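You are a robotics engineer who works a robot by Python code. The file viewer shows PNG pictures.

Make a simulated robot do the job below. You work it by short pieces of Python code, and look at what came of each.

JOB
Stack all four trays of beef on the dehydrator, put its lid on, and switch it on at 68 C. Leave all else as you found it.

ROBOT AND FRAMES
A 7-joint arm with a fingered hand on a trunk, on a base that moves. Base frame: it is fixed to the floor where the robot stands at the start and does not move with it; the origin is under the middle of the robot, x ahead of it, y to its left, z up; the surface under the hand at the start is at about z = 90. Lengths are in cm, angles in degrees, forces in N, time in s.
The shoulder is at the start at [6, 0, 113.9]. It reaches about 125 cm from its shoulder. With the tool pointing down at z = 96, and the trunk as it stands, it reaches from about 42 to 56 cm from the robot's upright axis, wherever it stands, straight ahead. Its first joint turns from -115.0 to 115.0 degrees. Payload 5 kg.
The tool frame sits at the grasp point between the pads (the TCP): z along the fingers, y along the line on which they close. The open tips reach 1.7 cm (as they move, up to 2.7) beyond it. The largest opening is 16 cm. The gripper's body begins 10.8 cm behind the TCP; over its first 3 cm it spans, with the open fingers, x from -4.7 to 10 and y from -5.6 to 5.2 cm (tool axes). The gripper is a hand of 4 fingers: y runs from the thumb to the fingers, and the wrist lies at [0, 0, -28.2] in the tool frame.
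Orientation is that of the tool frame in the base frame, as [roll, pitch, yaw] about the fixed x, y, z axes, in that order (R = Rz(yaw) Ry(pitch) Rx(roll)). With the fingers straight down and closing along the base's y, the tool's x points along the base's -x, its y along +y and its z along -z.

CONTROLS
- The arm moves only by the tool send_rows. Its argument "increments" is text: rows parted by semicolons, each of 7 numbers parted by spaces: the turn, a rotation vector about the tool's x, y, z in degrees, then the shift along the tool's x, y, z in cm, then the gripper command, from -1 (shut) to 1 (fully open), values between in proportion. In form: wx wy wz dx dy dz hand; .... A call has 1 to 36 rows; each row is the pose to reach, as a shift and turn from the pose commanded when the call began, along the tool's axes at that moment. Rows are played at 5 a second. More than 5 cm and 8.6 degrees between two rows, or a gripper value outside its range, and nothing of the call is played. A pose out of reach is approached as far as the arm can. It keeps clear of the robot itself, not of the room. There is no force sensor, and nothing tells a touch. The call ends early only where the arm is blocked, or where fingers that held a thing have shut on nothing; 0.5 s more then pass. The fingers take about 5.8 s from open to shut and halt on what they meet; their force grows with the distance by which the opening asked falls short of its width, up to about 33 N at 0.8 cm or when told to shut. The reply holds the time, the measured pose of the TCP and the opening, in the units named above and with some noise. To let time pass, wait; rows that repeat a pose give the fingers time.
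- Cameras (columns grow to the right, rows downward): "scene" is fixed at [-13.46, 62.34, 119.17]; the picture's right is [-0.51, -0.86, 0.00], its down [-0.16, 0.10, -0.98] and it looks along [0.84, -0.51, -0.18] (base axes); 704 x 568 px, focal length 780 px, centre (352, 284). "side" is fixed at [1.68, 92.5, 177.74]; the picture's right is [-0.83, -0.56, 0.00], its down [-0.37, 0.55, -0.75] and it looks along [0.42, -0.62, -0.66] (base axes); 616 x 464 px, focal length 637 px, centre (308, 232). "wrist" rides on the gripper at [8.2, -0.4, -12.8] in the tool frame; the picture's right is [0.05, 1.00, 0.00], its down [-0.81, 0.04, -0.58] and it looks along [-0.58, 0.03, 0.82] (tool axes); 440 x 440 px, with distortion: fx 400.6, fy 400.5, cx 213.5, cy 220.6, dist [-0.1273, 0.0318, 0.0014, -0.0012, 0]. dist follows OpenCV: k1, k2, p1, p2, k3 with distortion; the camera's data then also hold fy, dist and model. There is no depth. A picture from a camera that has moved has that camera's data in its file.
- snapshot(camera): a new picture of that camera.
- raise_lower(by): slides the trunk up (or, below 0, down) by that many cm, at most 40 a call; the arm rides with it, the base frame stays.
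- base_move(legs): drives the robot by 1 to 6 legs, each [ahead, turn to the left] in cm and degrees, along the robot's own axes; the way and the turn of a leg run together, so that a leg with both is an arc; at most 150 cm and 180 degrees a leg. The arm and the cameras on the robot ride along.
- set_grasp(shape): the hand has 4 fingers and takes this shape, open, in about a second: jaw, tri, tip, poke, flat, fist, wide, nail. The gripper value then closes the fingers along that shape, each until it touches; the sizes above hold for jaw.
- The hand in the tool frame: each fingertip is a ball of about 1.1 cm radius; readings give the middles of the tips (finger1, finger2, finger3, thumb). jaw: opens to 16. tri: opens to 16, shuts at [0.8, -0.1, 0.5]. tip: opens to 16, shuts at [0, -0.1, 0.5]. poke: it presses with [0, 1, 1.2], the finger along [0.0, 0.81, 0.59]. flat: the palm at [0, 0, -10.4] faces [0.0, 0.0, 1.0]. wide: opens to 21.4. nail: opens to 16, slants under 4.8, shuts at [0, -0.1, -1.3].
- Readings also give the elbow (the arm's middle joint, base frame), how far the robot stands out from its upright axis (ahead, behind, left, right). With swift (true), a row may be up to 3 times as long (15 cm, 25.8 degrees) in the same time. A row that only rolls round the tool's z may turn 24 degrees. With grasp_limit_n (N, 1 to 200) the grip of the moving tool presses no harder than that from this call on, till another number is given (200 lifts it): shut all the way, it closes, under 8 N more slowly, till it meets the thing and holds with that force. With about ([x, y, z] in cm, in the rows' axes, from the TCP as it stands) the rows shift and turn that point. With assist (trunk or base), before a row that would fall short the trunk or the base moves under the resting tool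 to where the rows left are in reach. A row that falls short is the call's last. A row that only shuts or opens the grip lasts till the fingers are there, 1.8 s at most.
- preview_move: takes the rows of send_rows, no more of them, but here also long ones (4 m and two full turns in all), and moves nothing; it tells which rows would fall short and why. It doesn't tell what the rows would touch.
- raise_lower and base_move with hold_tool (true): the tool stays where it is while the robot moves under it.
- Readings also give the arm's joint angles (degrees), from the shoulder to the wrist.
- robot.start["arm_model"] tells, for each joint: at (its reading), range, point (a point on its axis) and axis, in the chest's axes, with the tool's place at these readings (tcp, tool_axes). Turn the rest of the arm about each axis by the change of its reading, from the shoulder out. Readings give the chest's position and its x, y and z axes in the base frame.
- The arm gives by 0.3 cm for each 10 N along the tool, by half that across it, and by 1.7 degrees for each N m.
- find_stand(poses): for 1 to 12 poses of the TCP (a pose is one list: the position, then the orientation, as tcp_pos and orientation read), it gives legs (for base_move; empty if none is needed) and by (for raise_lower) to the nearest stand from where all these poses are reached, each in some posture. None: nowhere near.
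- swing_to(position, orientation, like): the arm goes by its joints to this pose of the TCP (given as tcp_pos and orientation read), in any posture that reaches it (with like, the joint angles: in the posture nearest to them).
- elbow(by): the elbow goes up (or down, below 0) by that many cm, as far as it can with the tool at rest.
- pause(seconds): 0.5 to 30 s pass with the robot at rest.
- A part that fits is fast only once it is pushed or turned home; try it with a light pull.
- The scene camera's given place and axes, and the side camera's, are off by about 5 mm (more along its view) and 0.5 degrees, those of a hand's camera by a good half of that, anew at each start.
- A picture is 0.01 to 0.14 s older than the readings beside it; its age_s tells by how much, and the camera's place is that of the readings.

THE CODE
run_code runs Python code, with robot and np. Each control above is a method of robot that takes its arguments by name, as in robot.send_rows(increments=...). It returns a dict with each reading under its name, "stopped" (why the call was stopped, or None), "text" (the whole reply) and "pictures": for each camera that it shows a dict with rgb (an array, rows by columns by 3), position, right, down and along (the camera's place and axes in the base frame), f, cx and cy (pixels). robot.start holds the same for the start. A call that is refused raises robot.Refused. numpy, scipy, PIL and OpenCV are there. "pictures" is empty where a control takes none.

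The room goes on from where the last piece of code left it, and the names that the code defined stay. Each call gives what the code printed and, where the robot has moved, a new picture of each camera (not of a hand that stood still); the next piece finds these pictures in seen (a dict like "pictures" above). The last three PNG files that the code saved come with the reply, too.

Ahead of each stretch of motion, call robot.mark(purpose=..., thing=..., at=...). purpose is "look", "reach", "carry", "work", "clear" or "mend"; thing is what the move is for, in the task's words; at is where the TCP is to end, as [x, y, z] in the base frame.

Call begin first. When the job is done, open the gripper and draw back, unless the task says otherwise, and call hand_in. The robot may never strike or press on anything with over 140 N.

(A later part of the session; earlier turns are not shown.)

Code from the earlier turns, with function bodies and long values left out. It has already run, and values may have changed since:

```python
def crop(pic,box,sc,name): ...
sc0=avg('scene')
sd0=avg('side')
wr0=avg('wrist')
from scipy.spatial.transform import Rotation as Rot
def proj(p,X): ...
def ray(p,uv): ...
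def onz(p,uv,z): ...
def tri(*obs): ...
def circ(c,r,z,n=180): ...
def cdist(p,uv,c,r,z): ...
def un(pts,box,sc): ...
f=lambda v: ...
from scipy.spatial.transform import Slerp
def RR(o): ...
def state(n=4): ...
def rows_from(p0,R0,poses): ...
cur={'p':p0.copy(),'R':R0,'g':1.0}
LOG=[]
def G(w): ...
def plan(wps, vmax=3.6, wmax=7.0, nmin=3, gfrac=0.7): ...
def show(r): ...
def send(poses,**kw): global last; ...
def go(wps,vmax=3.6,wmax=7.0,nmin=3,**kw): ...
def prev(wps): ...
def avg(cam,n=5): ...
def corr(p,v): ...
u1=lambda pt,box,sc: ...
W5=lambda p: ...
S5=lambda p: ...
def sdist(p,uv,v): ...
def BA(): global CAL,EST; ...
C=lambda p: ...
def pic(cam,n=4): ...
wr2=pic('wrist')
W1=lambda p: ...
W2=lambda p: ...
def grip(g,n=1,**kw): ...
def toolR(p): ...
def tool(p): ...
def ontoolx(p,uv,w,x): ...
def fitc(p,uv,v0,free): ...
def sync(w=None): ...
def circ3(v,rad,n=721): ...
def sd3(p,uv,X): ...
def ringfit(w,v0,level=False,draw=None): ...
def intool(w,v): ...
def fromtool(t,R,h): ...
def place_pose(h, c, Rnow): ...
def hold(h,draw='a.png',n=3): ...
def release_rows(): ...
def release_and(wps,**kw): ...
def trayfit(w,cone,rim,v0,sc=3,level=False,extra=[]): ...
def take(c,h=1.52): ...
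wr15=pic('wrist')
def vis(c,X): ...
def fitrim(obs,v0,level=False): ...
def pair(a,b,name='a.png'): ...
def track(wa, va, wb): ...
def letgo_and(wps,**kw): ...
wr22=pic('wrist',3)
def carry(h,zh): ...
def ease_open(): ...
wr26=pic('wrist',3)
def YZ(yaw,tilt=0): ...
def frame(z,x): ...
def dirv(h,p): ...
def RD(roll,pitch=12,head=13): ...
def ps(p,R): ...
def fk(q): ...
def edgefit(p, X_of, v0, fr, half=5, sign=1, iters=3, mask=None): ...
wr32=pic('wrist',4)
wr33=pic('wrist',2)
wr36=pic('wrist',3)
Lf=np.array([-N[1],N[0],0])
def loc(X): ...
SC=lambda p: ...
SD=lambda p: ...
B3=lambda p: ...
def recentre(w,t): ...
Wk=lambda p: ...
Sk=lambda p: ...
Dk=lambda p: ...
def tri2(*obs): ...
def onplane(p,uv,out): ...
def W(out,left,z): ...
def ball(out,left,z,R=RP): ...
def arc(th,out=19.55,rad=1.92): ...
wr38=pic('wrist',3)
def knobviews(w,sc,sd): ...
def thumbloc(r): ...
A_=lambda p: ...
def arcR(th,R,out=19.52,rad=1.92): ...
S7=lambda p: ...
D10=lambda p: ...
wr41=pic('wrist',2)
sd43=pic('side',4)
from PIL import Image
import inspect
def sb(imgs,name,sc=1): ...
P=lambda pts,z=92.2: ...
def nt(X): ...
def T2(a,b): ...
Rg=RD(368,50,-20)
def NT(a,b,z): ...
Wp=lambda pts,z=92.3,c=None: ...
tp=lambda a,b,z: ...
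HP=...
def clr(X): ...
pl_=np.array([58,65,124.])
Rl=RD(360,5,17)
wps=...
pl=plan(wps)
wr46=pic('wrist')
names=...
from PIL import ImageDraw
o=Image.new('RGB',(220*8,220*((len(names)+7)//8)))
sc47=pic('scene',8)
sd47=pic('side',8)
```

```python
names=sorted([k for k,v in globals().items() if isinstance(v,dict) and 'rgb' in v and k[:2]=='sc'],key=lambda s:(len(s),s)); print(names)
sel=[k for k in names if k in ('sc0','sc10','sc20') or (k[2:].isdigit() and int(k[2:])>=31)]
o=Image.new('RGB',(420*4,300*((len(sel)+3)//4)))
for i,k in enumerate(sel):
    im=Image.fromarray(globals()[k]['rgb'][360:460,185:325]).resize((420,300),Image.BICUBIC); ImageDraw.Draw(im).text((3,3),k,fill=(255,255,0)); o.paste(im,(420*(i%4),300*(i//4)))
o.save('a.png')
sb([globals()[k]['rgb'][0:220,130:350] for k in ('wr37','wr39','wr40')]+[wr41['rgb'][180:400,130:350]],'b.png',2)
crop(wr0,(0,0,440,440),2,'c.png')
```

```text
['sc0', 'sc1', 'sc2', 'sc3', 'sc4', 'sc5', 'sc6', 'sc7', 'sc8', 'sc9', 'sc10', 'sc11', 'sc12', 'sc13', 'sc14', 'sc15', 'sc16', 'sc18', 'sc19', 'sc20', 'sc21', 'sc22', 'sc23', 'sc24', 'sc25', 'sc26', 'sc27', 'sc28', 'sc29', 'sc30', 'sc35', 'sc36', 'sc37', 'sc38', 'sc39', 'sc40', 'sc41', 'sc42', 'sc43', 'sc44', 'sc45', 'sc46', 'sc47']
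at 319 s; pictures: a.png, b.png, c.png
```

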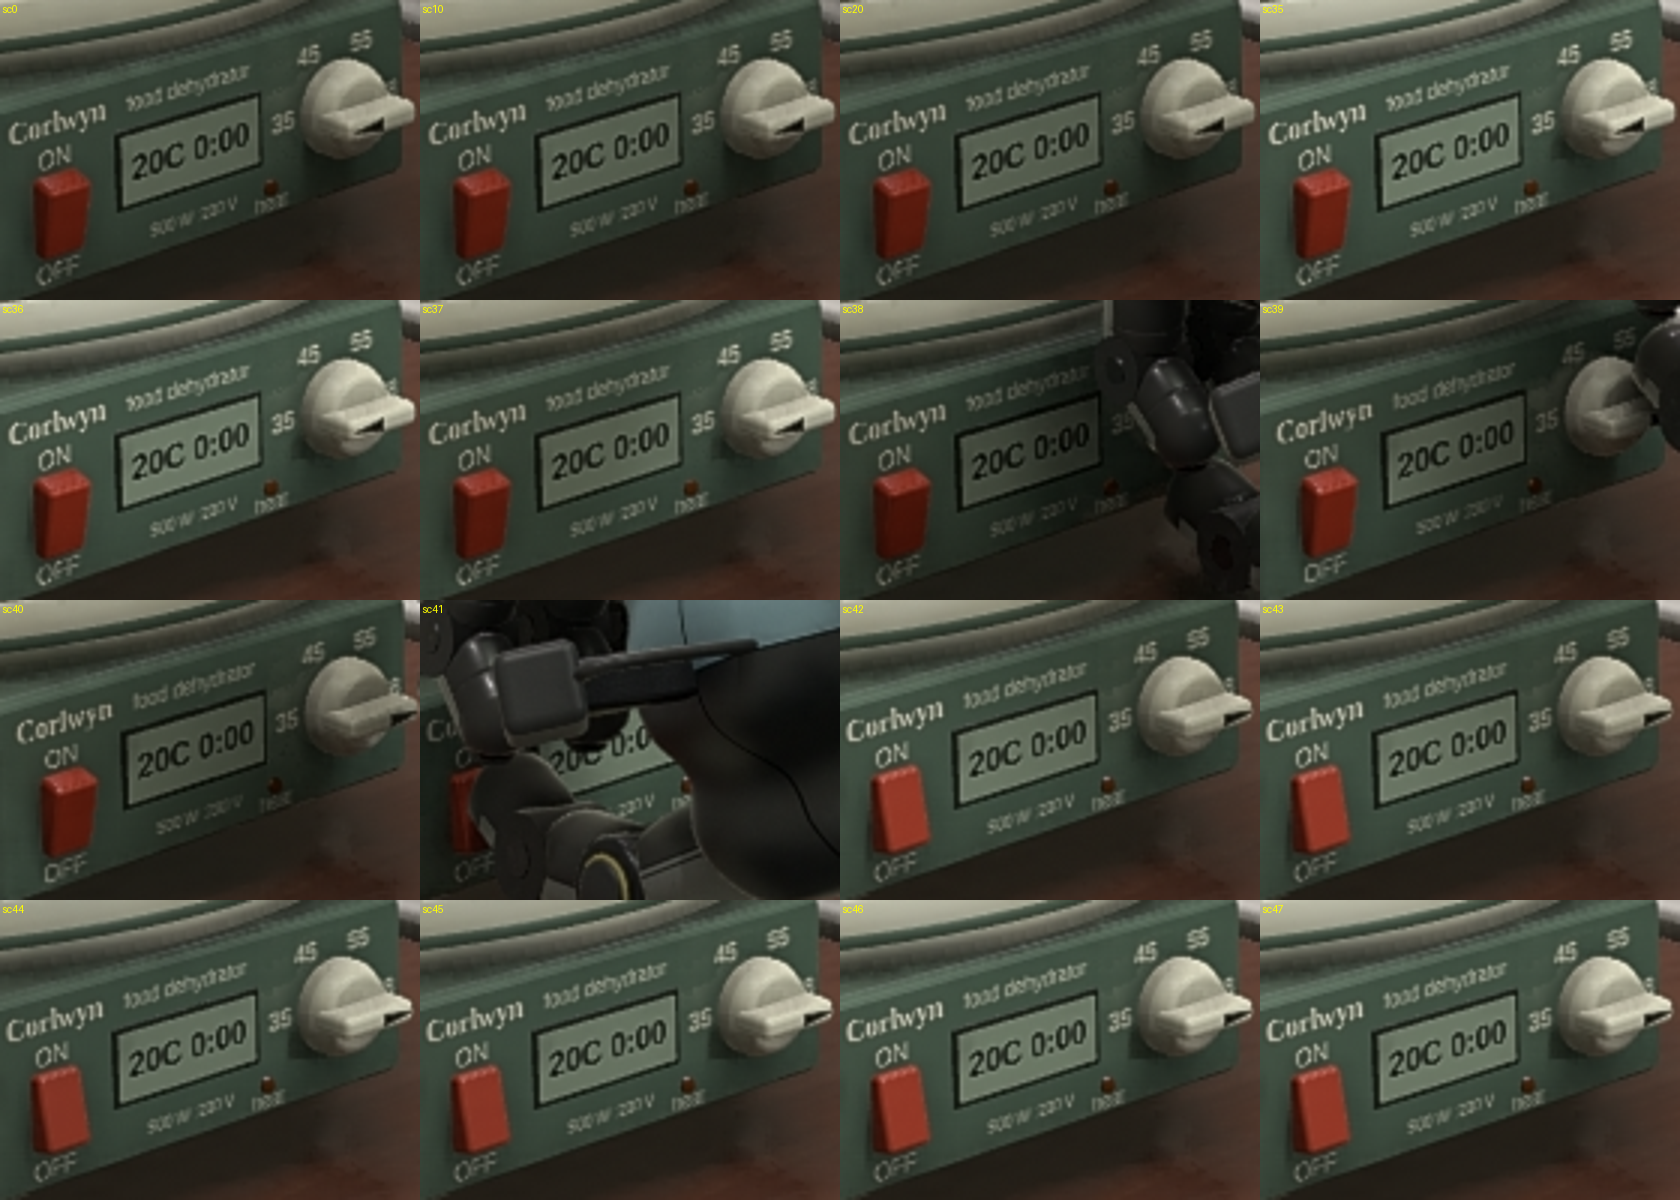

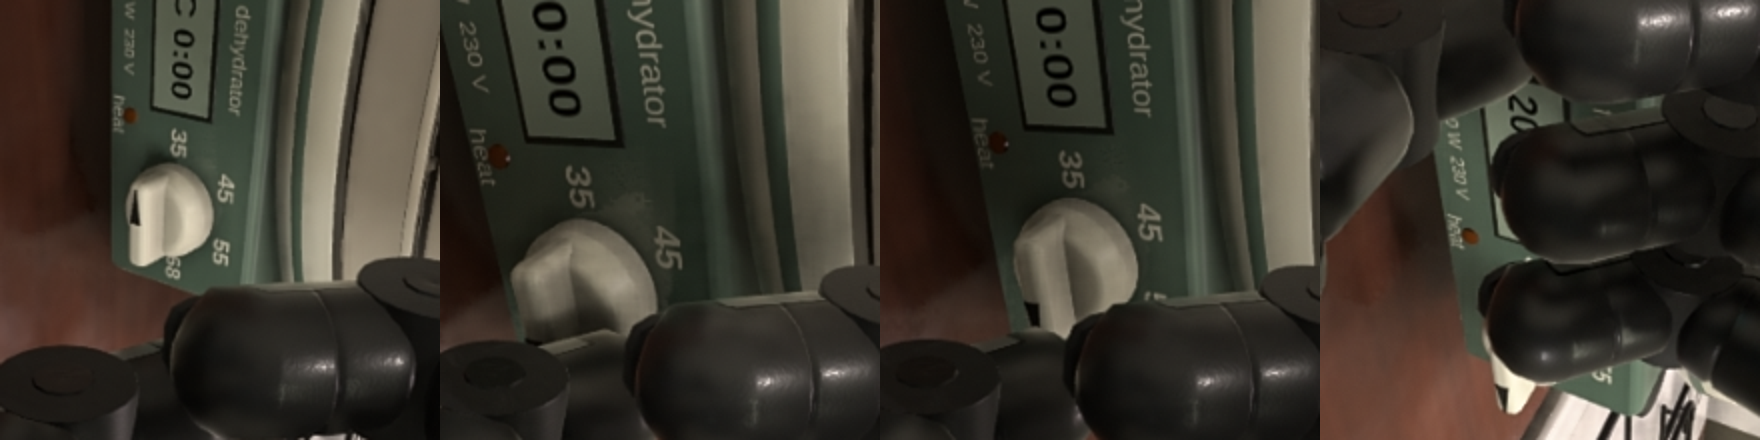

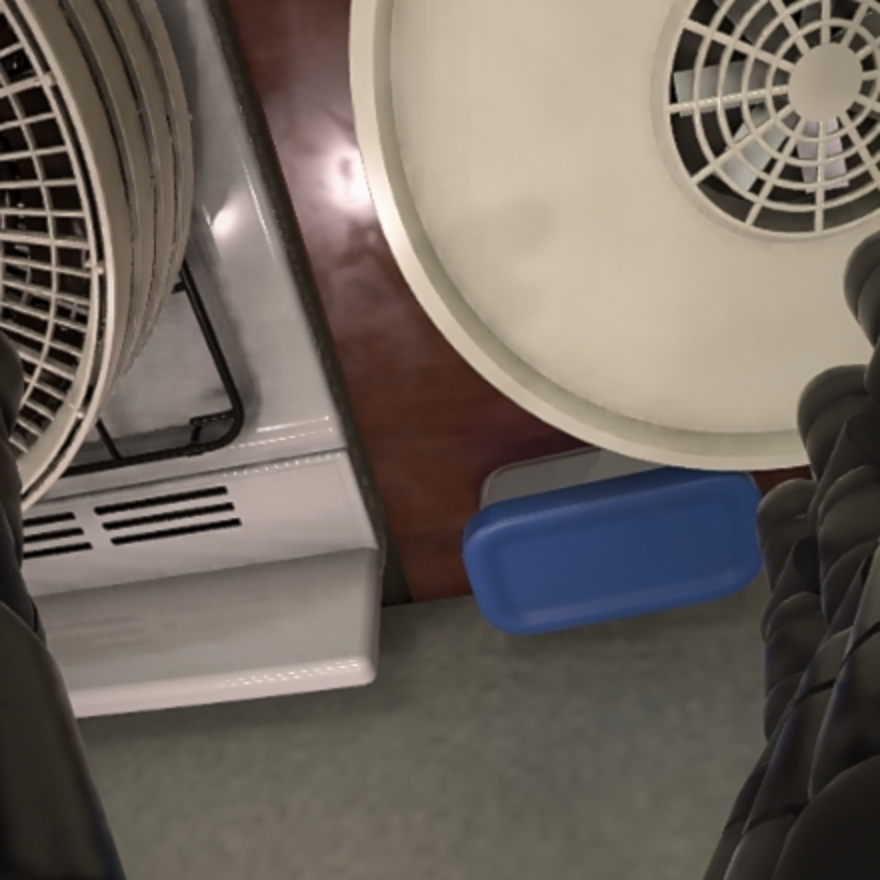

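```python
import time,datetime
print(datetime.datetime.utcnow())
fr={}
for cam in ('scene','side'):
    a=[];ts=[]
    for k in range(10):
        rr=robot.snapshot(camera=cam); a.append(rr['pictures'][cam]['rgb'].astype(float)); ts.append(rr.get('time_s'))
    fr[cam]=np.array(a); print(cam,ts)
print(rr['text'])
for cam,nm in (('scene','a.png'),('side','b.png')):
    a=fr[cam].mean(3); a=a/a.mean((1,2),keepdims=True)*a.mean(); s=a.std(0); print(cam,np.percentile(s,[50,99,99.9,100]))
    sb([np.repeat(np.clip(s*20,0,255)[:,:,None],3,2)],nm,2)
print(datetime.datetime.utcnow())
```

```text
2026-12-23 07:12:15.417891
scene [None, None, None, None, None, None, None, None, None, None]
side [None, None, None, None, None, None, None, None, None, None]
taken
scene [ 0.63  1.03  1.79 16.57]
side [ 0.66  1.64  7.79 54.29]
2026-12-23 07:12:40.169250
at 328 s; pictures: a.png, b.png
```

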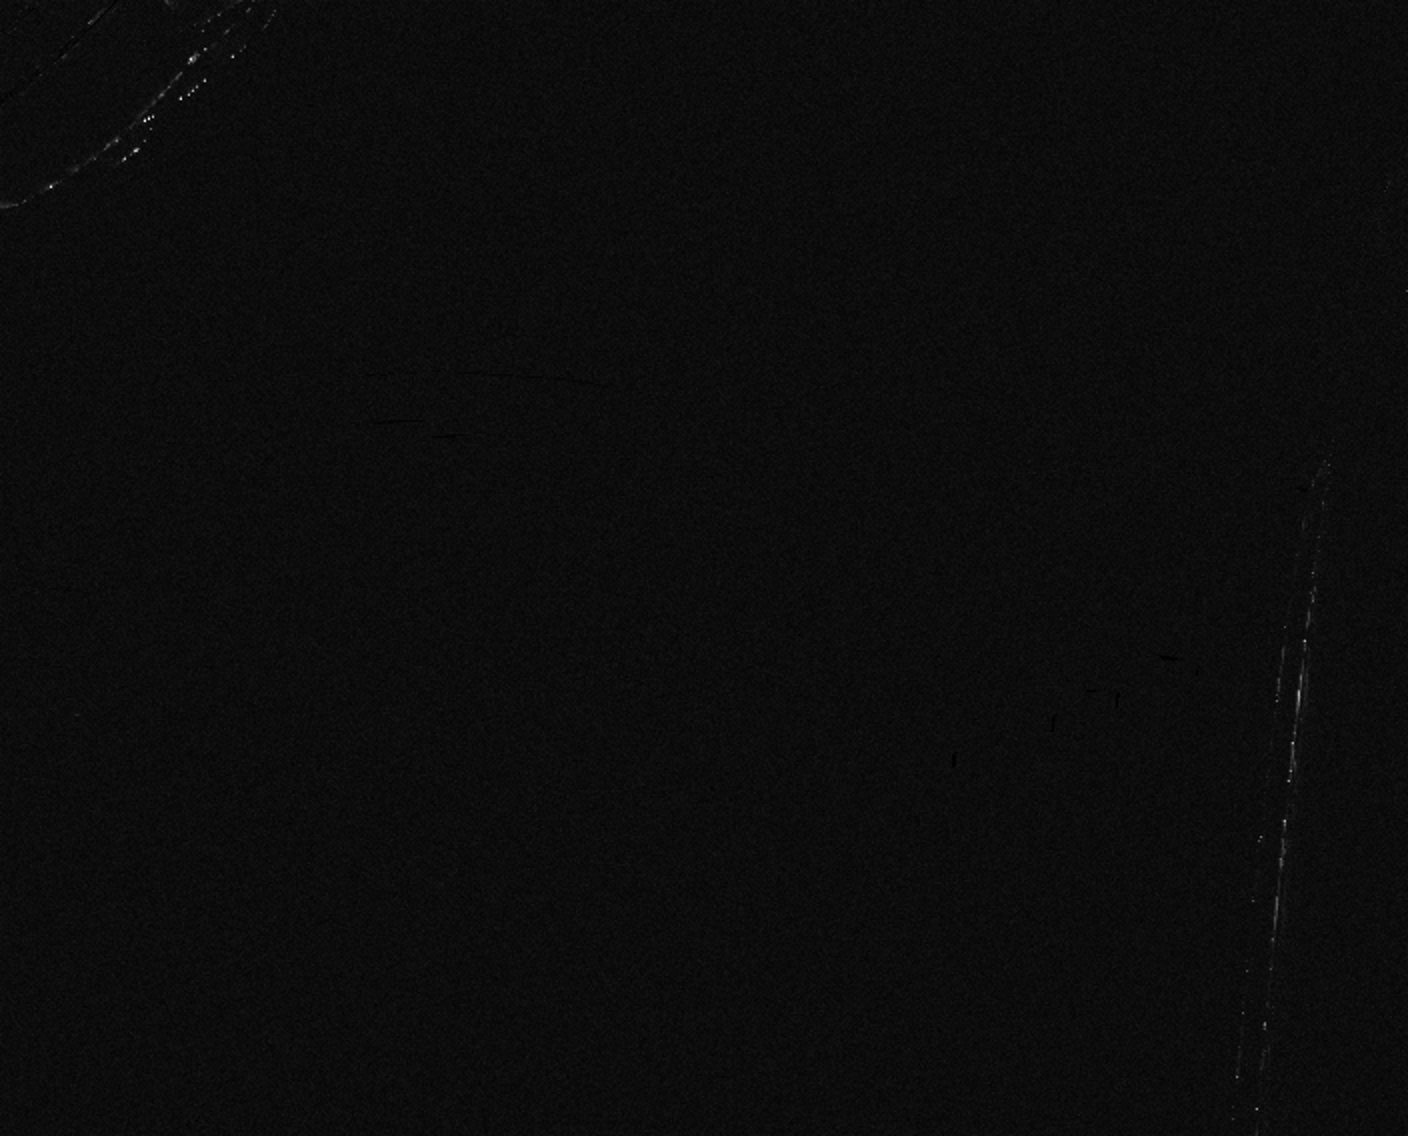

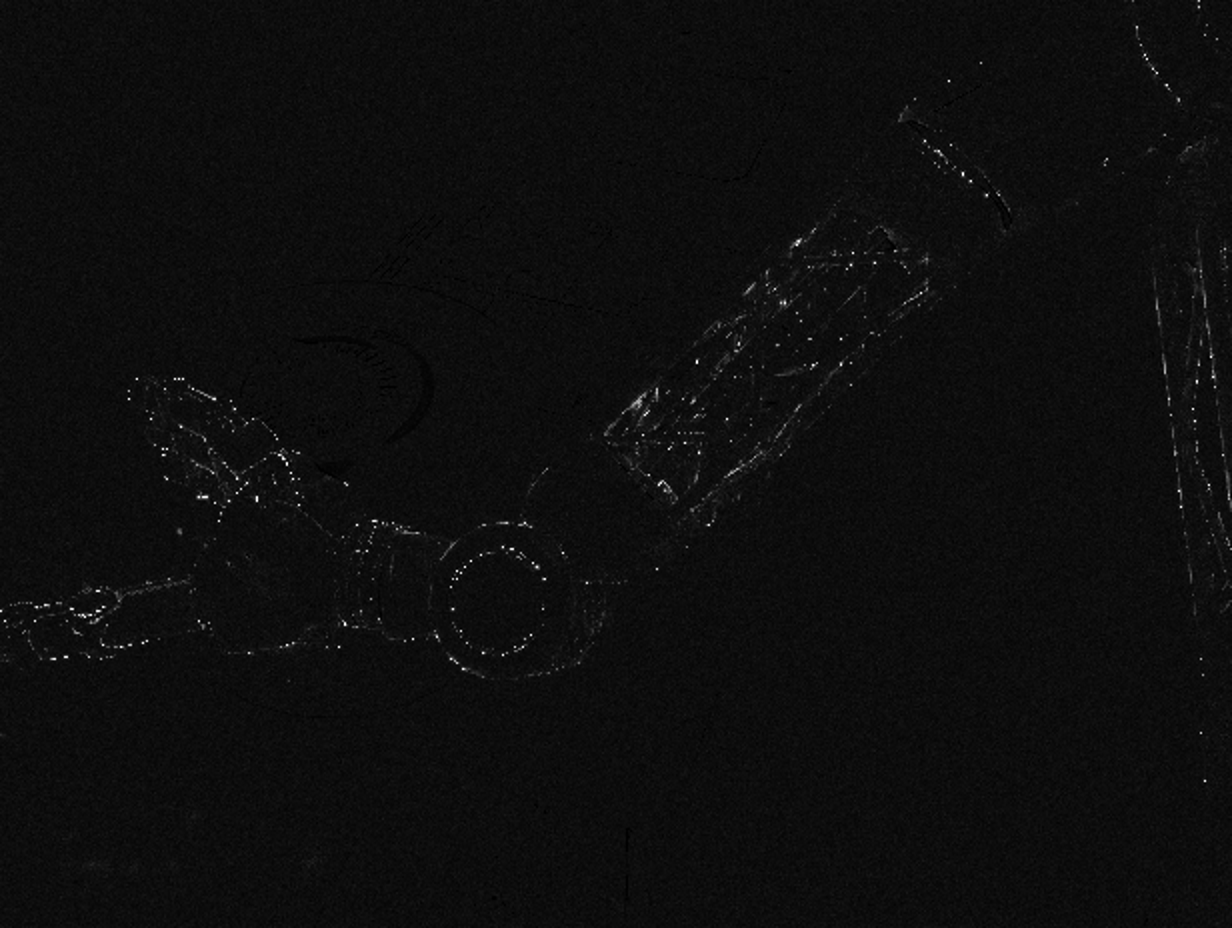

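```python
t0=time.time()
for k in range(4):
    r=robot.pause(seconds=30)
print(r['time_s'],time.time()-t0)
p=pic('scene',4); sb([p['rgb'][350:470,150:520]],'a.png',4)
print([x['time_s'] for x in LOG])
```

```text
451.3 134.89172983169556
[3.1, 5.2, 7.5, 8.8, 11.8, 12.5, 14.1, 15.8, 17.3, 21.1, 22.6, 25.7, 29.0, 30.7, 32.0, 37.4, 46.2, 48.5, 50.2, 51.7, 52.9, 57.7, 59.0, 60.3, 64.3, 65.7, 67.5, 69.3, 74.6, 75.8, 77.9, 82.5, 84.2, 85.8, 87.5, 92.8, 94.0, 96.1, 100.0, 132.8, 135.0, 136.8, 138.3, 144.1, 145.8, 148.3, 153.2, 157.4, 161.4, 162.9, 165.2, 166.4, 173.7, 281.1, 291.4, 306.6]
at 453 s; pictures: scene, wrist, side, a.png
```

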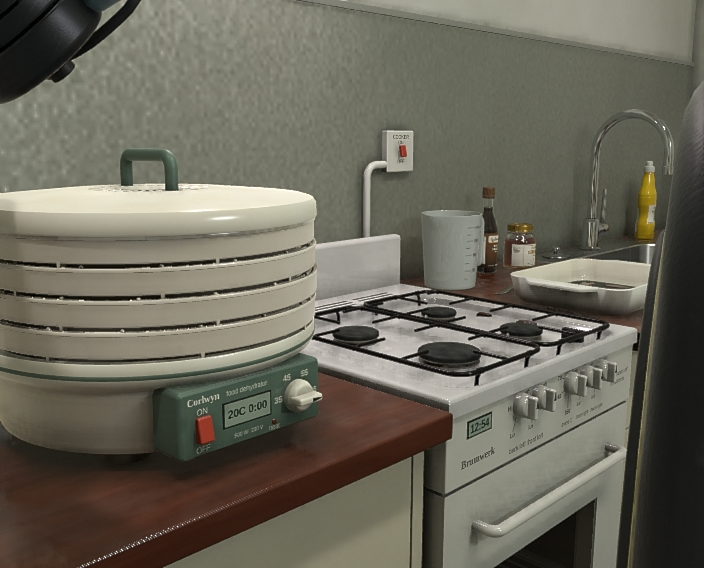

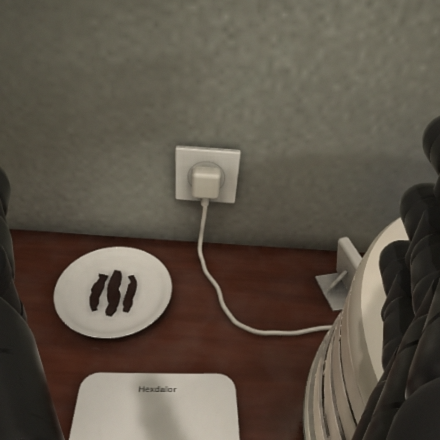

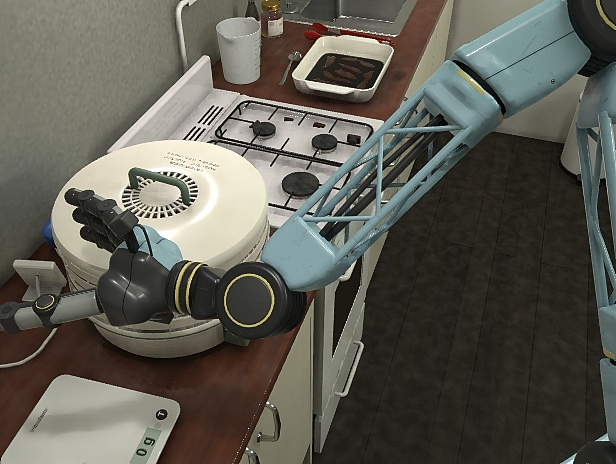

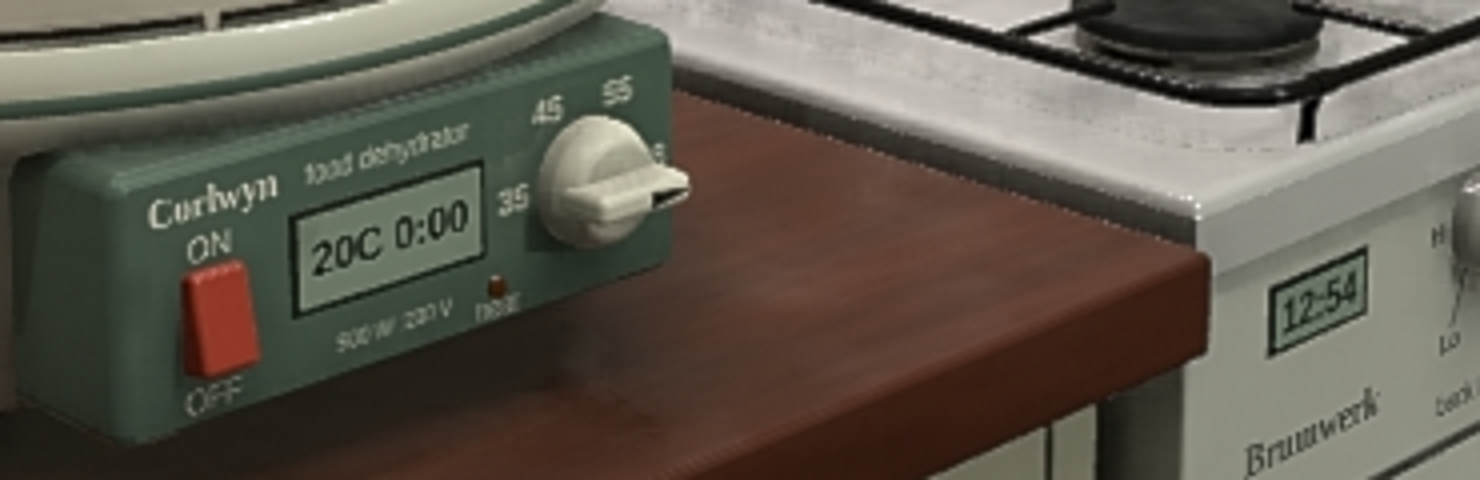

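```python
def redge(p,r0,r1):
    a=p['rgb'].astype(float); red=a[:,:,0]-a[:,:,1]; out=[]
    for v in range(r0,r1):
        row=red[v,205:222]; hi=row[:4].mean(); lo=row[-3:].mean(); th=(hi+lo)/2
        i=np.argmax(row<th); out.append((205+i-1+(row[i-1]-th)/(row[i-1]-row[i]),v))
    return np.array(out)
def tilt(p,r0,r1):
    e=redge(p,r0,r1); c=corr(p,CAL['scene']); d=ray(c,e)
    Xr=W(19,4.45,94.5); s=((Xr-c['position'])@Lf)/(d@Lf); X=c['position']+d*s[:,None]
    L=np.array([loc(x) for x in X]); k=np.polyfit(L[:,2],L[:,0],1); return round(np.degrees(np.arctan(k[0])),1),L[[0,-1]].round(2).tolist()
for k in ('sc0','sc20','sc35','sc36','sc37'): print(k,tilt(globals()[k],424,440))
for k in ('sc42','sc43','sc44','sc46','sc47'): print(k,tilt(globals()[k],419,437))
crop(sc47,(0,140,340,400),5,'a.png')
sb([sc47['rgb'][180:360,270:330],sc0['rgb'][240:380,520:590]],'b.png',7)
crop(sd43,(30,130,300,370),5,'c.png')
for r_ in LOG[39:47]: print(r_['time_s'],r_['tcp_pos'],r_['orientation'],r_['grip_width'],r_['joint angles'])
```

```text
sc0 (np.float64(14.0), [[17.91, 4.45, 95.01], [17.57, 4.45, 93.54]])
sc20 (np.float64(14.3), [[17.92, 4.45, 95.01], [17.57, 4.45, 93.54]])
sc35 (np.float64(13.7), [[17.91, 4.45, 95.01], [17.57, 4.45, 93.54]])
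sc36 (np.float64(13.8), [[17.92, 4.45, 95.01], [17.57, 4.45, 93.54]])
sc37 (np.float64(13.5), [[17.9, 4.45, 95.0], [17.57, 4.45, 93.54]])
sc42 (np.float64(-13.1), [[17.49, 4.45, 95.34], [17.82, 4.45, 93.89]])
sc43 (np.float64(-13.3), [[17.49, 4.45, 95.34], [17.82, 4.45, 93.89]])
sc44 (np.float64(-12.8), [[17.5, 4.45, 95.34], [17.82, 4.45, 93.89]])
sc46 (np.float64(-13.2), [[17.49, 4.45, 95.34], [17.82, 4.45, 93.89]])
sc47 (np.float64(-13.2), [[17.49, 4.45, 95.34], [17.82, 4.45, 93.89]])
132.8 [50.99, 107.1, 103.02] [-179.8, 0.0, -169.2] 5.92 [-56.4, 53.0, 27.3, 58.8, -22.7, 73.0, -46.2]
135.0 [50.9, 106.1, 96.87] [-179.8, 0.0, -169.1] 3.09 [-55.5, 54.5, 26.5, 63.8, -23.5, 66.7, -45.5]
136.8 [50.87, 106.22, 96.86] [-179.9, 0.0, -169.2] 0.77 [-55.5, 54.5, 26.5, 63.9, -23.5, 66.6, -45.5]
138.3 [50.95, 106.33, 99.88] [-179.9, 0.0, -169.1] 0.77 [-55.6, 53.2, 26.9, 62.3, -22.9, 69.3, -46.0]
144.1 [65.62, 39.06, 120.13] [-179.9, 0.0, -169.2] 0.76 [-5.2, 36.6, 25.3, 65.9, -15.0, 80.6, -98.5]
145.8 [65.46, 39.31, 117.72] [-179.9, 0.1, -169.2] 0.76 [-5.1, 36.7, 25.2, 68.5, -15.2, 77.8, -98.0]
148.3 [65.5, 39.34, 117.7] [-179.9, 0.0, -169.1] 3.11 [-5.2, 36.8, 25.2, 68.4, -15.2, 77.9, -97.9]
153.2 [38.41, 28.59, 102.62] [125.1, 0.3, 103.1] 3.13 [28.4, 16.5, 13.6, 144.3, 110.9, 42.2, -159.6]
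at 453 s; pictures: a.png, b.png, c.png
```

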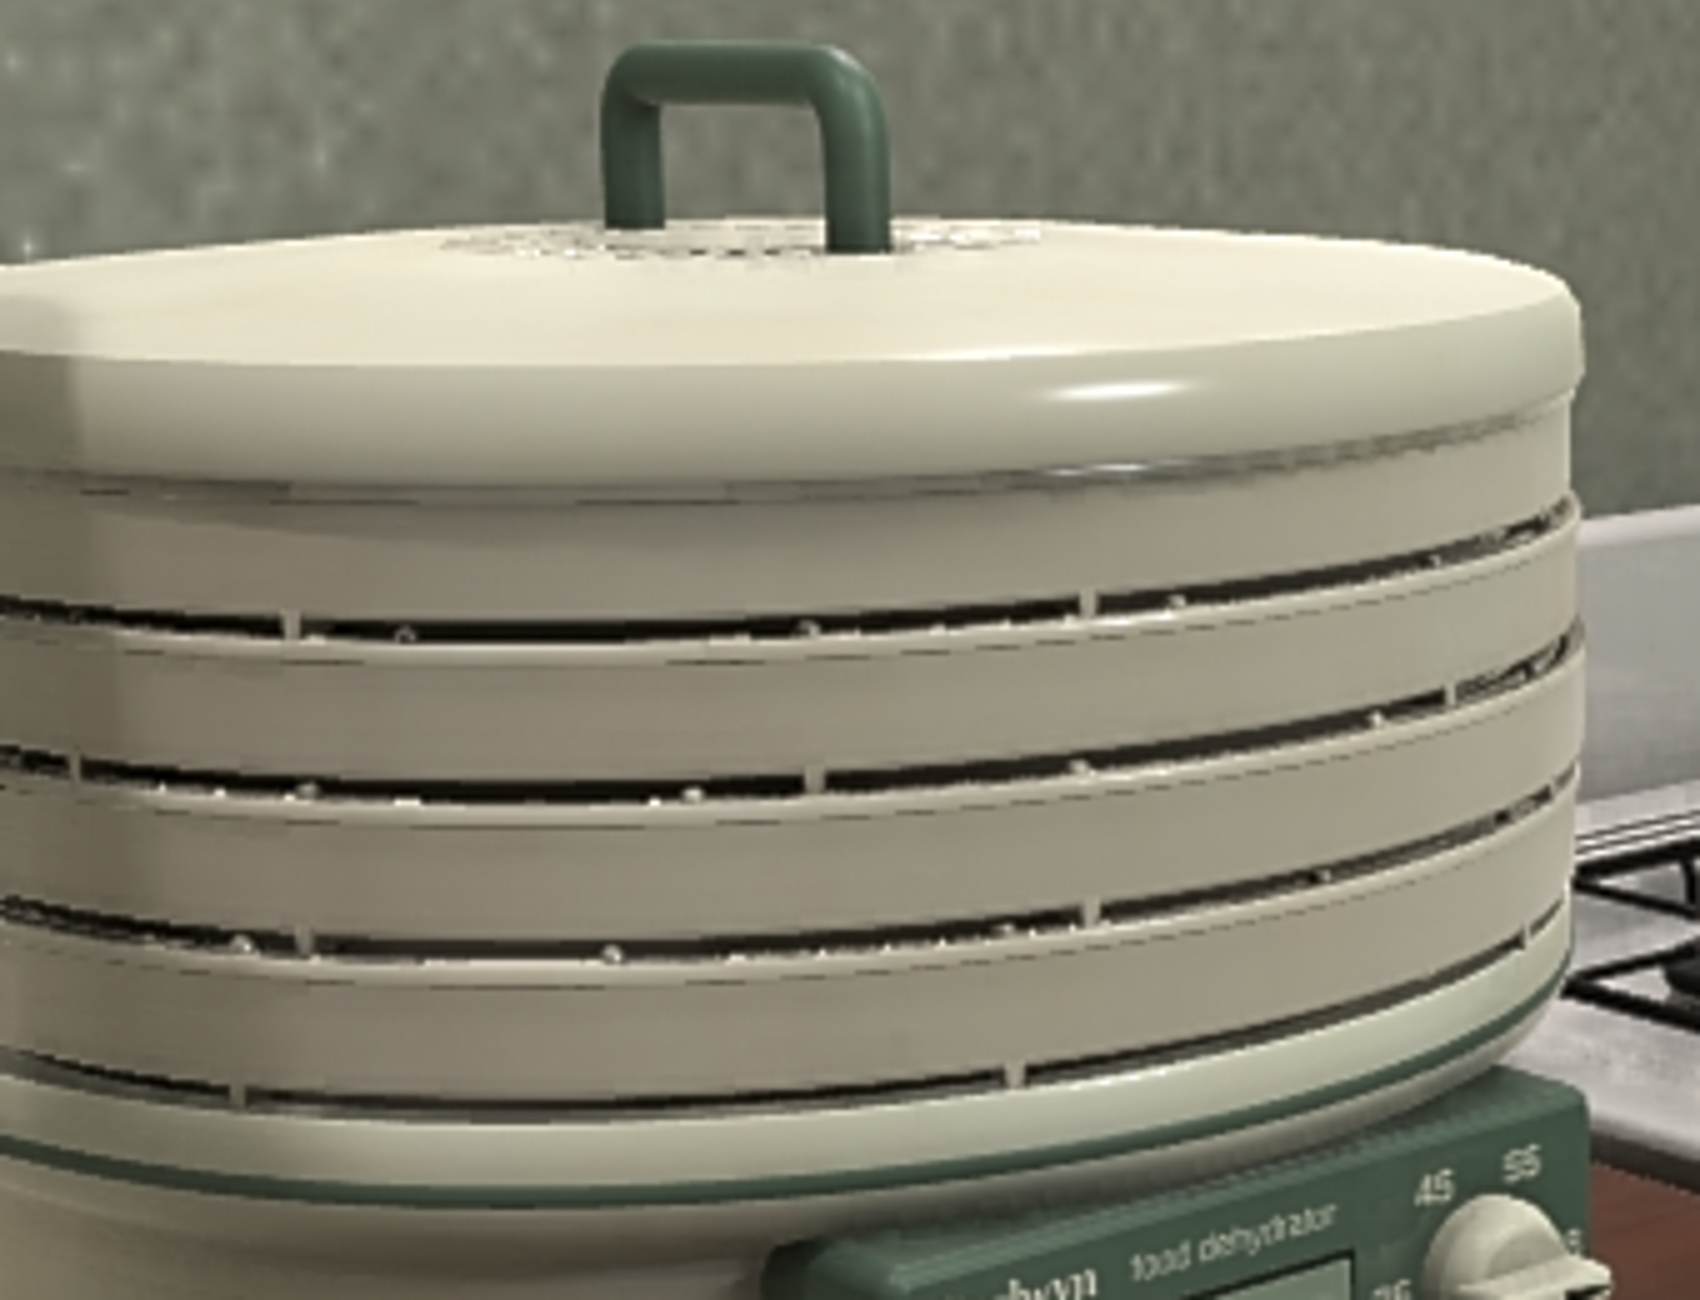

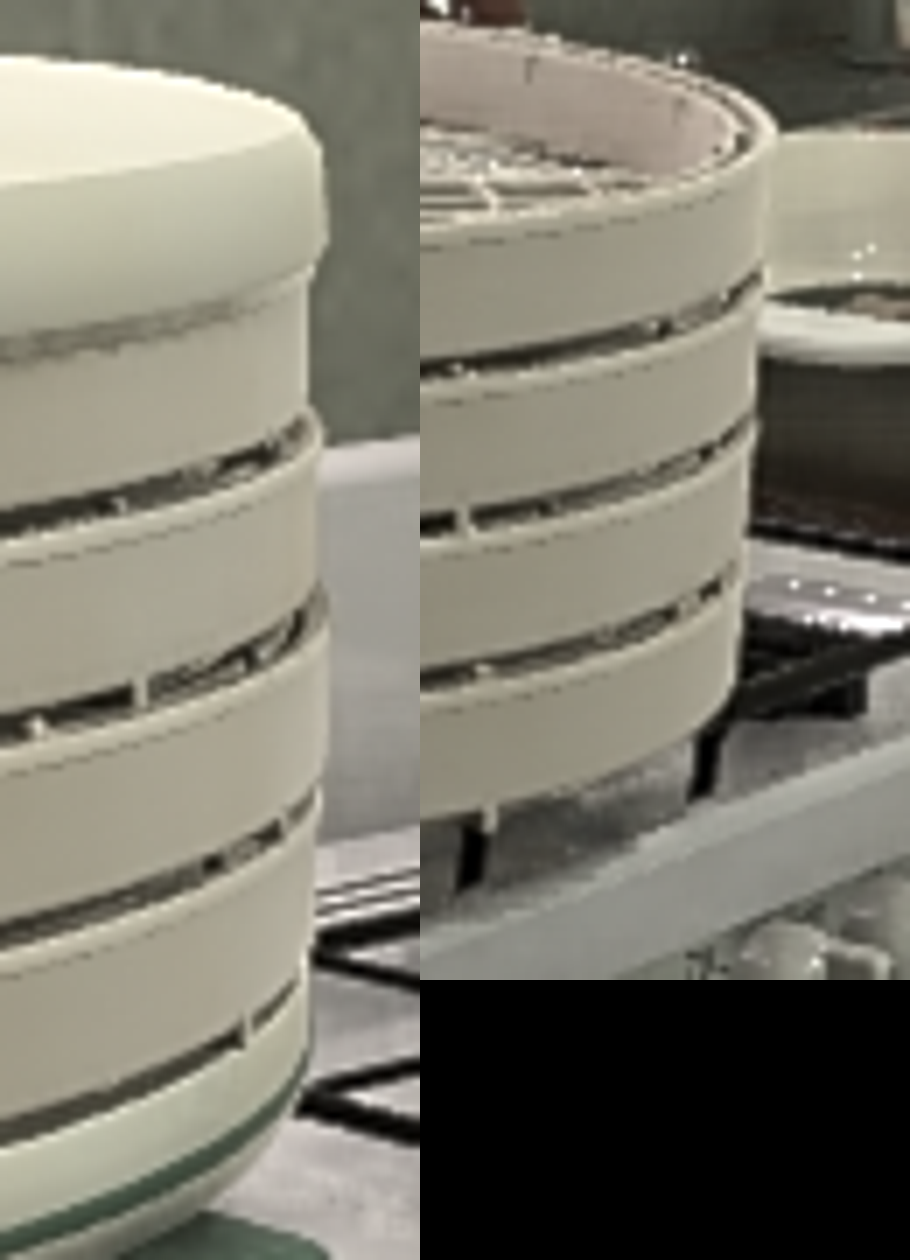

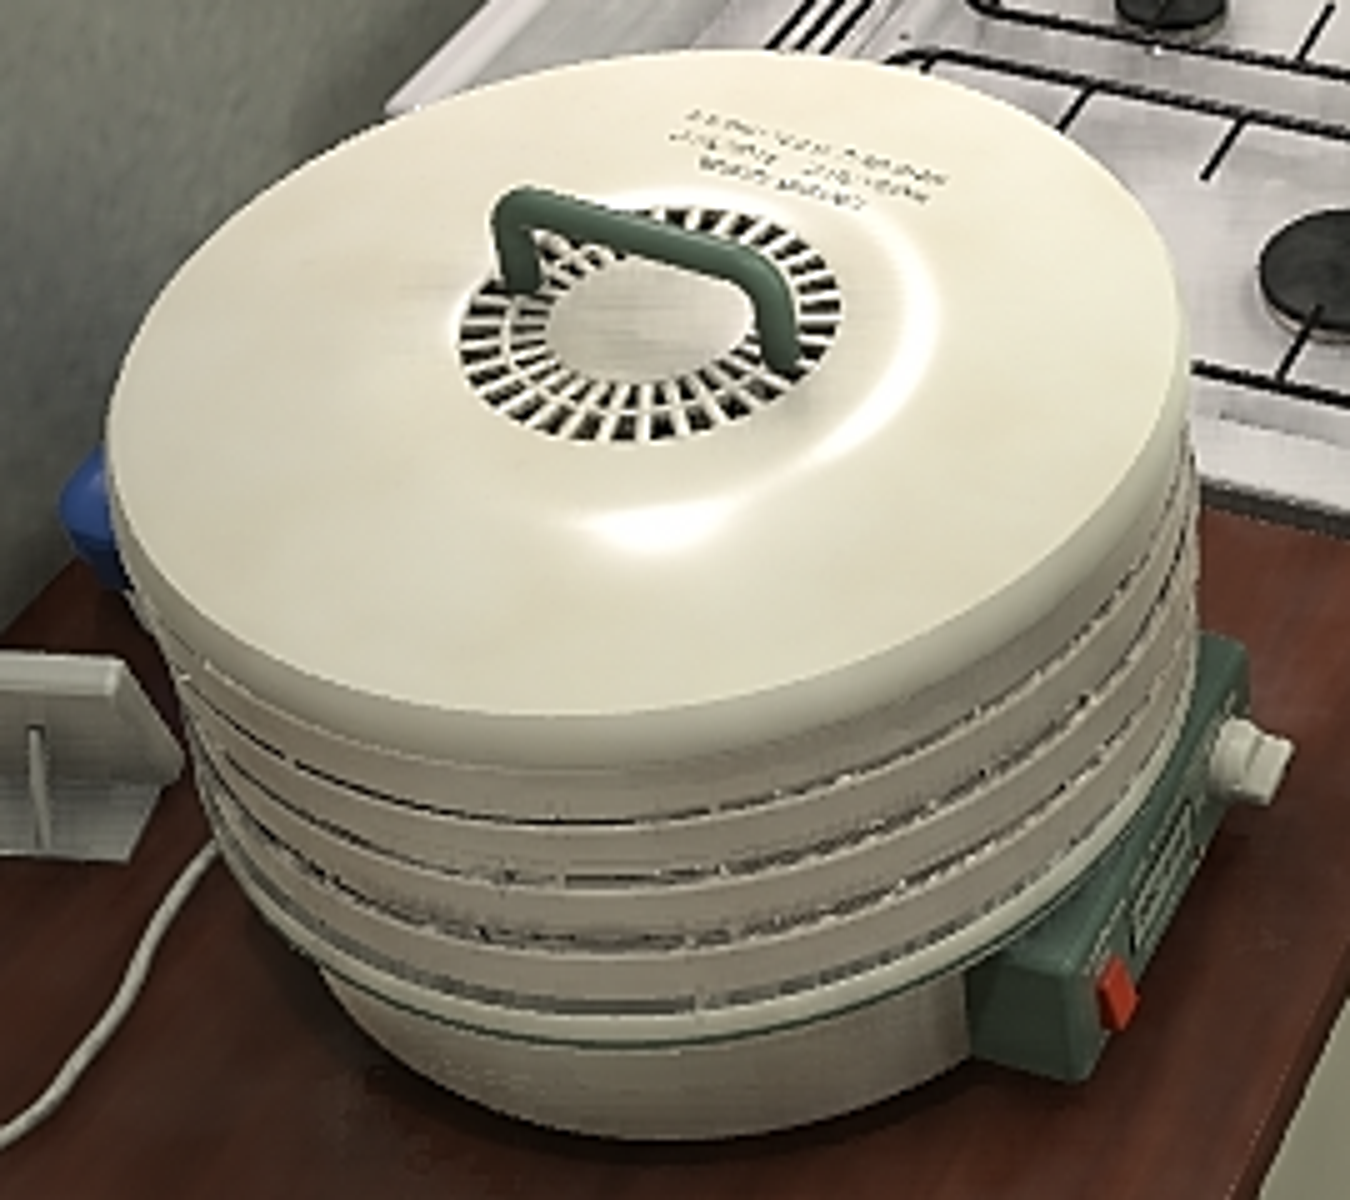

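```python
import cv2
LT={x['time_s']:x for x in LOG}
def pose(tt): x=LT[tt]; return np.array(x['tcp_pos']),RR(x['orientation'])
for tt in (46.2,51.7,59.0,64.3,67.5,75.8,82.5,85.8,94.0): print(tt,LT[tt]['tcp_pos'],LT[tt]['orientation'],LT[tt]['grip_width'])
gs=np.linspace(8,-8,560); GX,GY=np.meshgrid(gs,gs,indexing='ij')
def ortho(p,tp_,tq,z):
    p0,R0=pose(tp_); p1,R1=pose(tq); dy=(R1*R0.inv()).as_euler('zyx',degrees=True)[0]; Rz=Rot.from_euler('z',-dy,degrees=True)
    X=np.c_[GX.ravel()+65.5,GY.ravel()+39.3,np.zeros(GX.size)]; X0=Rz.apply(X-[p1[0],p1[1],0])+[p0[0],p0[1],z]
    uv=proj(corr(p,CAL['wrist']),X0).reshape(560,560,2).astype(np.float32)
    im=cv2.remap(p['rgb'],uv[...,0],uv[...,1],cv2.INTER_LINEAR); im=np.clip(im*1.6,0,255).astype(np.uint8)
    for rad in (3.2,5.5): cv2.circle(im,(280,280),int(rad*35),(0,255,0),1)
    return im
sb([ortho(wr15,51.7,59.0,99.9),ortho(wr22,67.5,75.8,96.6),ortho(wr26,85.8,94.0,93.3)],'a.png')
sb([wr36['rgb'],wr32['rgb']],'b.png',2)
```

```text
46.2 [70.85, 7.33, 104.29] [178.0, 0.2, -180.0] 15.97
51.7 [71.05, 2.43, 101.29] [175.2, 0.0, -179.8] 14.2
59.0 [65.4, 48.82, 105.22] [176.2, 0.5, -179.8] 14.14
64.3 [70.99, 2.84, 101.7] [176.2, 0.1, 180.0] 15.97
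67.5 [71.16, 2.81, 97.47] [176.5, 0.1, 180.0] 14.37
75.8 [65.46, 48.59, 107.92] [176.5, -0.1, 179.9] 14.16
82.5 [71.12, 3.14, 99.18] [176.0, 0.0, 180.0] 15.96
85.8 [71.17, 3.36, 95.03] [177.6, 0.0, -180.0] 14.1
94.0 [65.58, 48.89, 110.9] [177.7, 0.2, 179.9] 14.06
at 453 s; pictures: a.png, b.png
```

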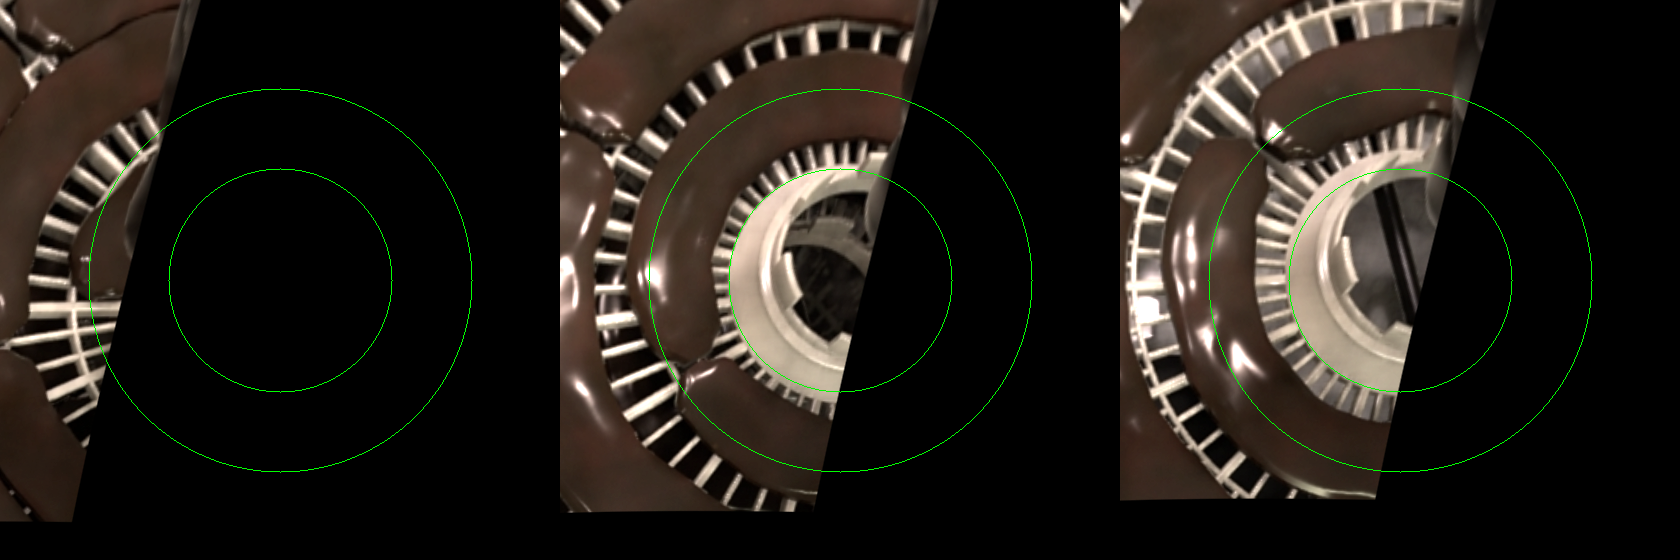

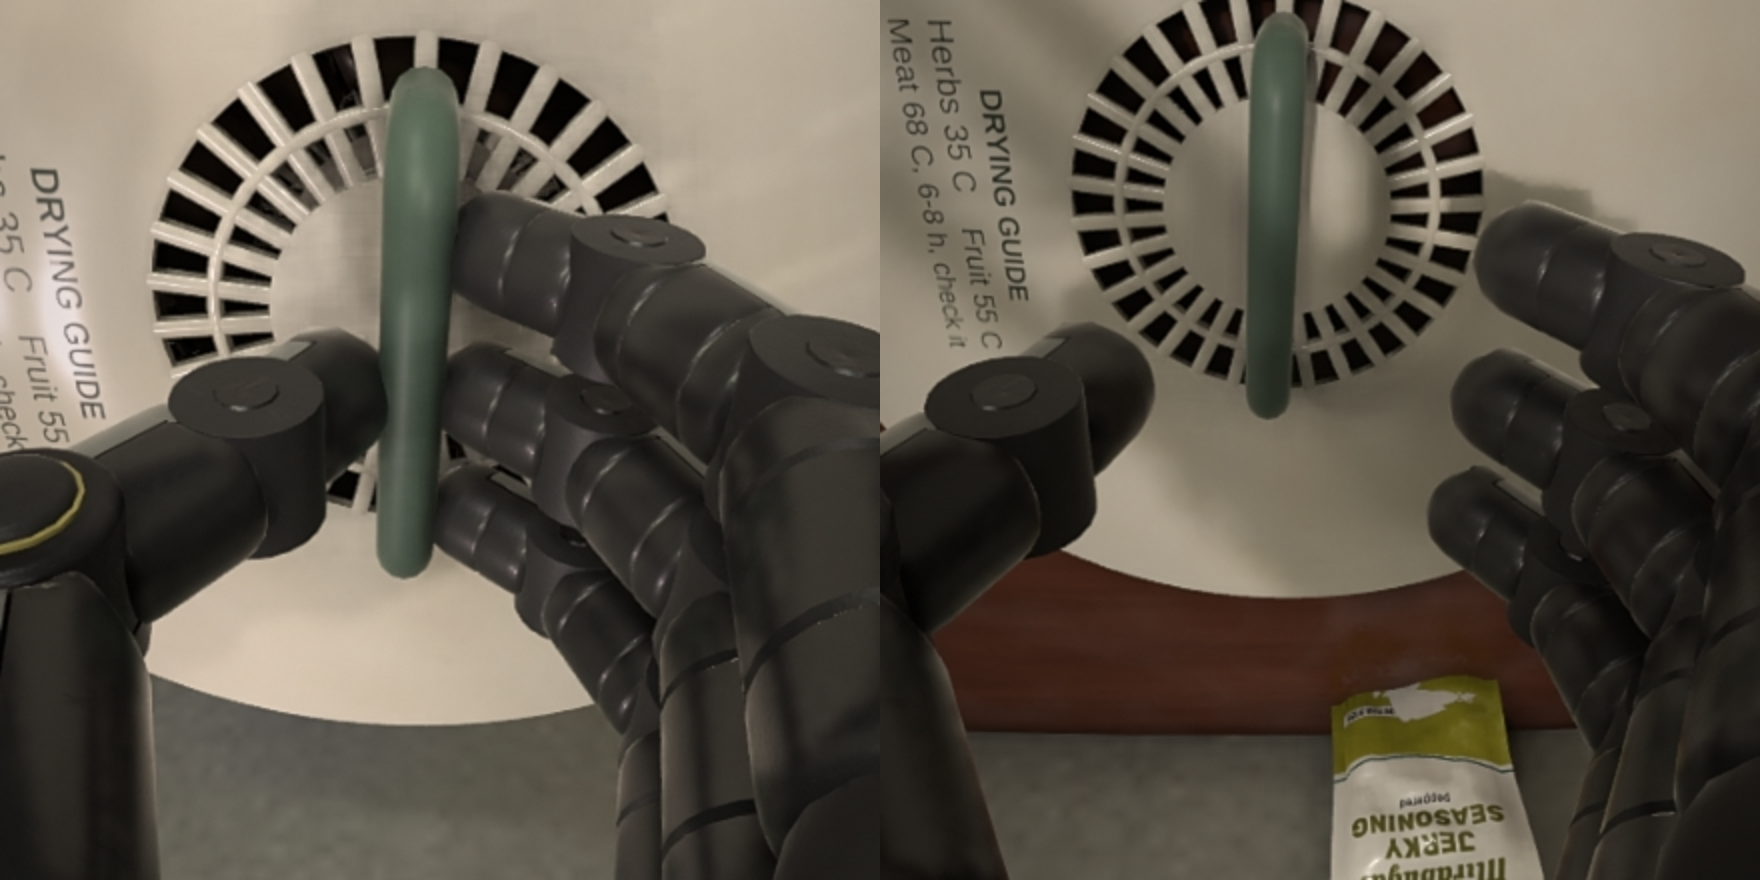

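```python
gs=np.linspace(4,-4,560); GX,GY=np.meshgrid(gs,gs,indexing='ij')
for tt in (15.8,17.3,21.1,22.6,25.7,29.0,30.7,32.0): print(tt,LT[tt]['tcp_pos'],LT[tt]['orientation'],LT[tt]['grip_width'])
def ortho2(p,tp_,tq,z):
    p0,R0=pose(tp_); p1,R1=pose(tq); dy=(R1*R0.inv()).as_euler('zyx',degrees=True)[0]; Rz=Rot.from_euler('z',-dy,degrees=True)
    X=np.c_[GX.ravel()+65.5,GY.ravel()+39.3,np.zeros(GX.size)]; X0=Rz.apply(X-[p1[0],p1[1],0])+[p0[0],p0[1],z]
    uv=proj(corr(p,CAL['wrist']),X0).reshape(560,560,2).astype(np.float32)
    im=cv2.remap(p['rgb'],uv[...,0],uv[...,1],cv2.INTER_CUBIC); im=np.clip(im*1.4,0,255).astype(np.uint8)
    for rad in (2,3): cv2.circle(im,(280,280),int(rad*70),(0,255,0),1)
    return im
sb([ortho2(wr2,17.3,30.7,104.4),ortho2(wr26,85.8,94.0,94.5),ortho2(wr33,136.8,145.8,93.5)],'a.png')
```

```text
15.8 [71.02, -0.26, 105.79] [170.0, 0.3, 179.9] 0.0
17.3 [70.99, 0.0, 108.41] [163.4, 1.6, 179.8] 0.0
21.1 [65.23, 41.56, 104.95] [162.9, 1.2, 179.7] 0.0
22.6 [65.31, 41.57, 103.27] [163.0, 2.4, 179.8] 0.0
25.7 [65.32, 41.93, 107.15] [163.1, 2.5, 179.6] 1.34
29.0 [71.18, -0.12, 104.13] [162.9, 0.0, -179.8] 1.34
30.7 [70.95, 0.16, 100.74] [163.1, 0.0, -179.8] 1.27
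32.0 [71.12, -0.4, 100.8] [162.8, 0.1, -179.7] 0.02
at 453 s; pictures: a.png
```

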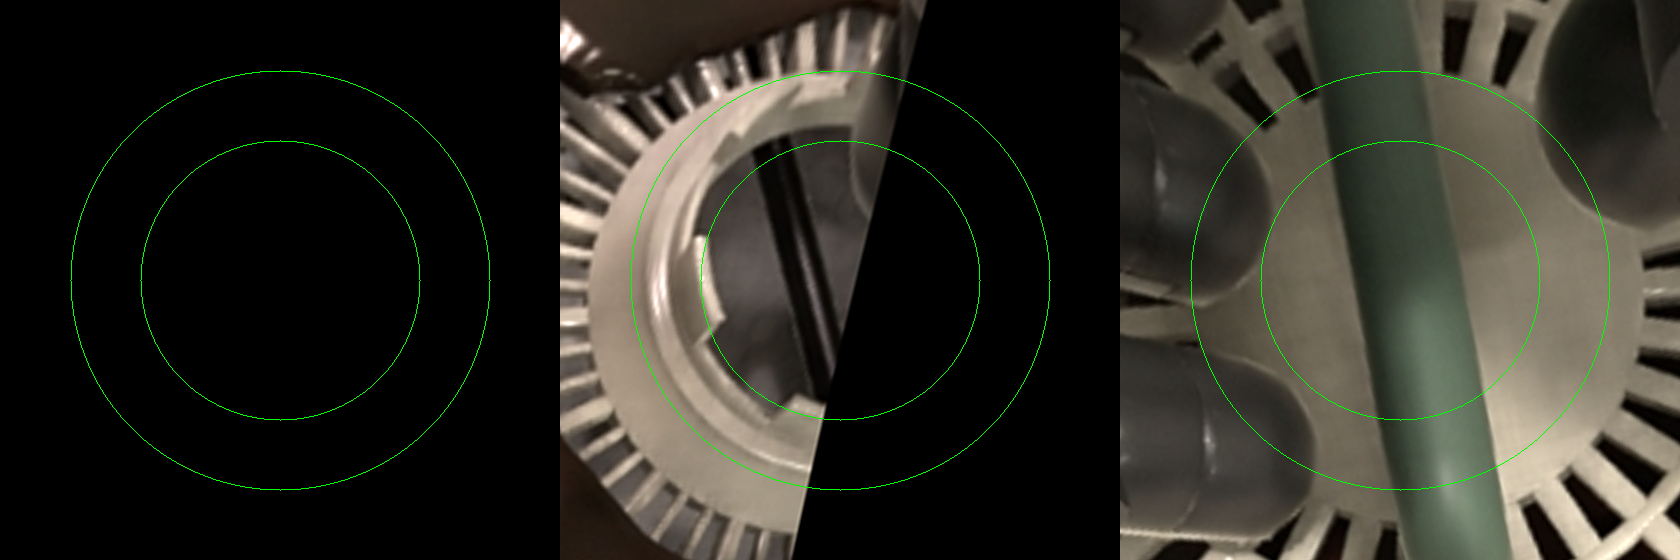

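```python
Rp=RD(360,89.95,50); cL=np.array([65.75,39.3,0]); az=np.array([np.cos(np.radians(50)),np.sin(np.radians(50)),0])
pp=cL+0.9*az+[0,0,117.5]
S_=Slerp([0,1],Rot.concatenate([cur['R'],Rp]))
wps=[([62,51,128],S_(0.55),1),(pp+[0,0.8,7],Rp,1),(pp,Rp,1)]
pl=plan(wps,vmax=2.8); print(len(pl),[clr(p+R.apply(HP)) for p,R,g in pl]); prev(pl)
```

```text
19 [6.8, 7.5, 8.5, 8.8, 8.0, 7.6, 7.6, 8.0, 8.2, 8.2, 8.0, 7.6, 7.1, 6.8, 6.2, 4.9, 3.8, 3.1, 2.5]
every row is in reach
fingertips at the last pose, as now bent (base frame): [[75.0, 36.4, 116.9], [73.1, 34.1, 116.9], [71.2, 31.8, 116.9], [59.1, 45.9, 117.1]]
at 455 s; pictures: scene, wrist, side
```

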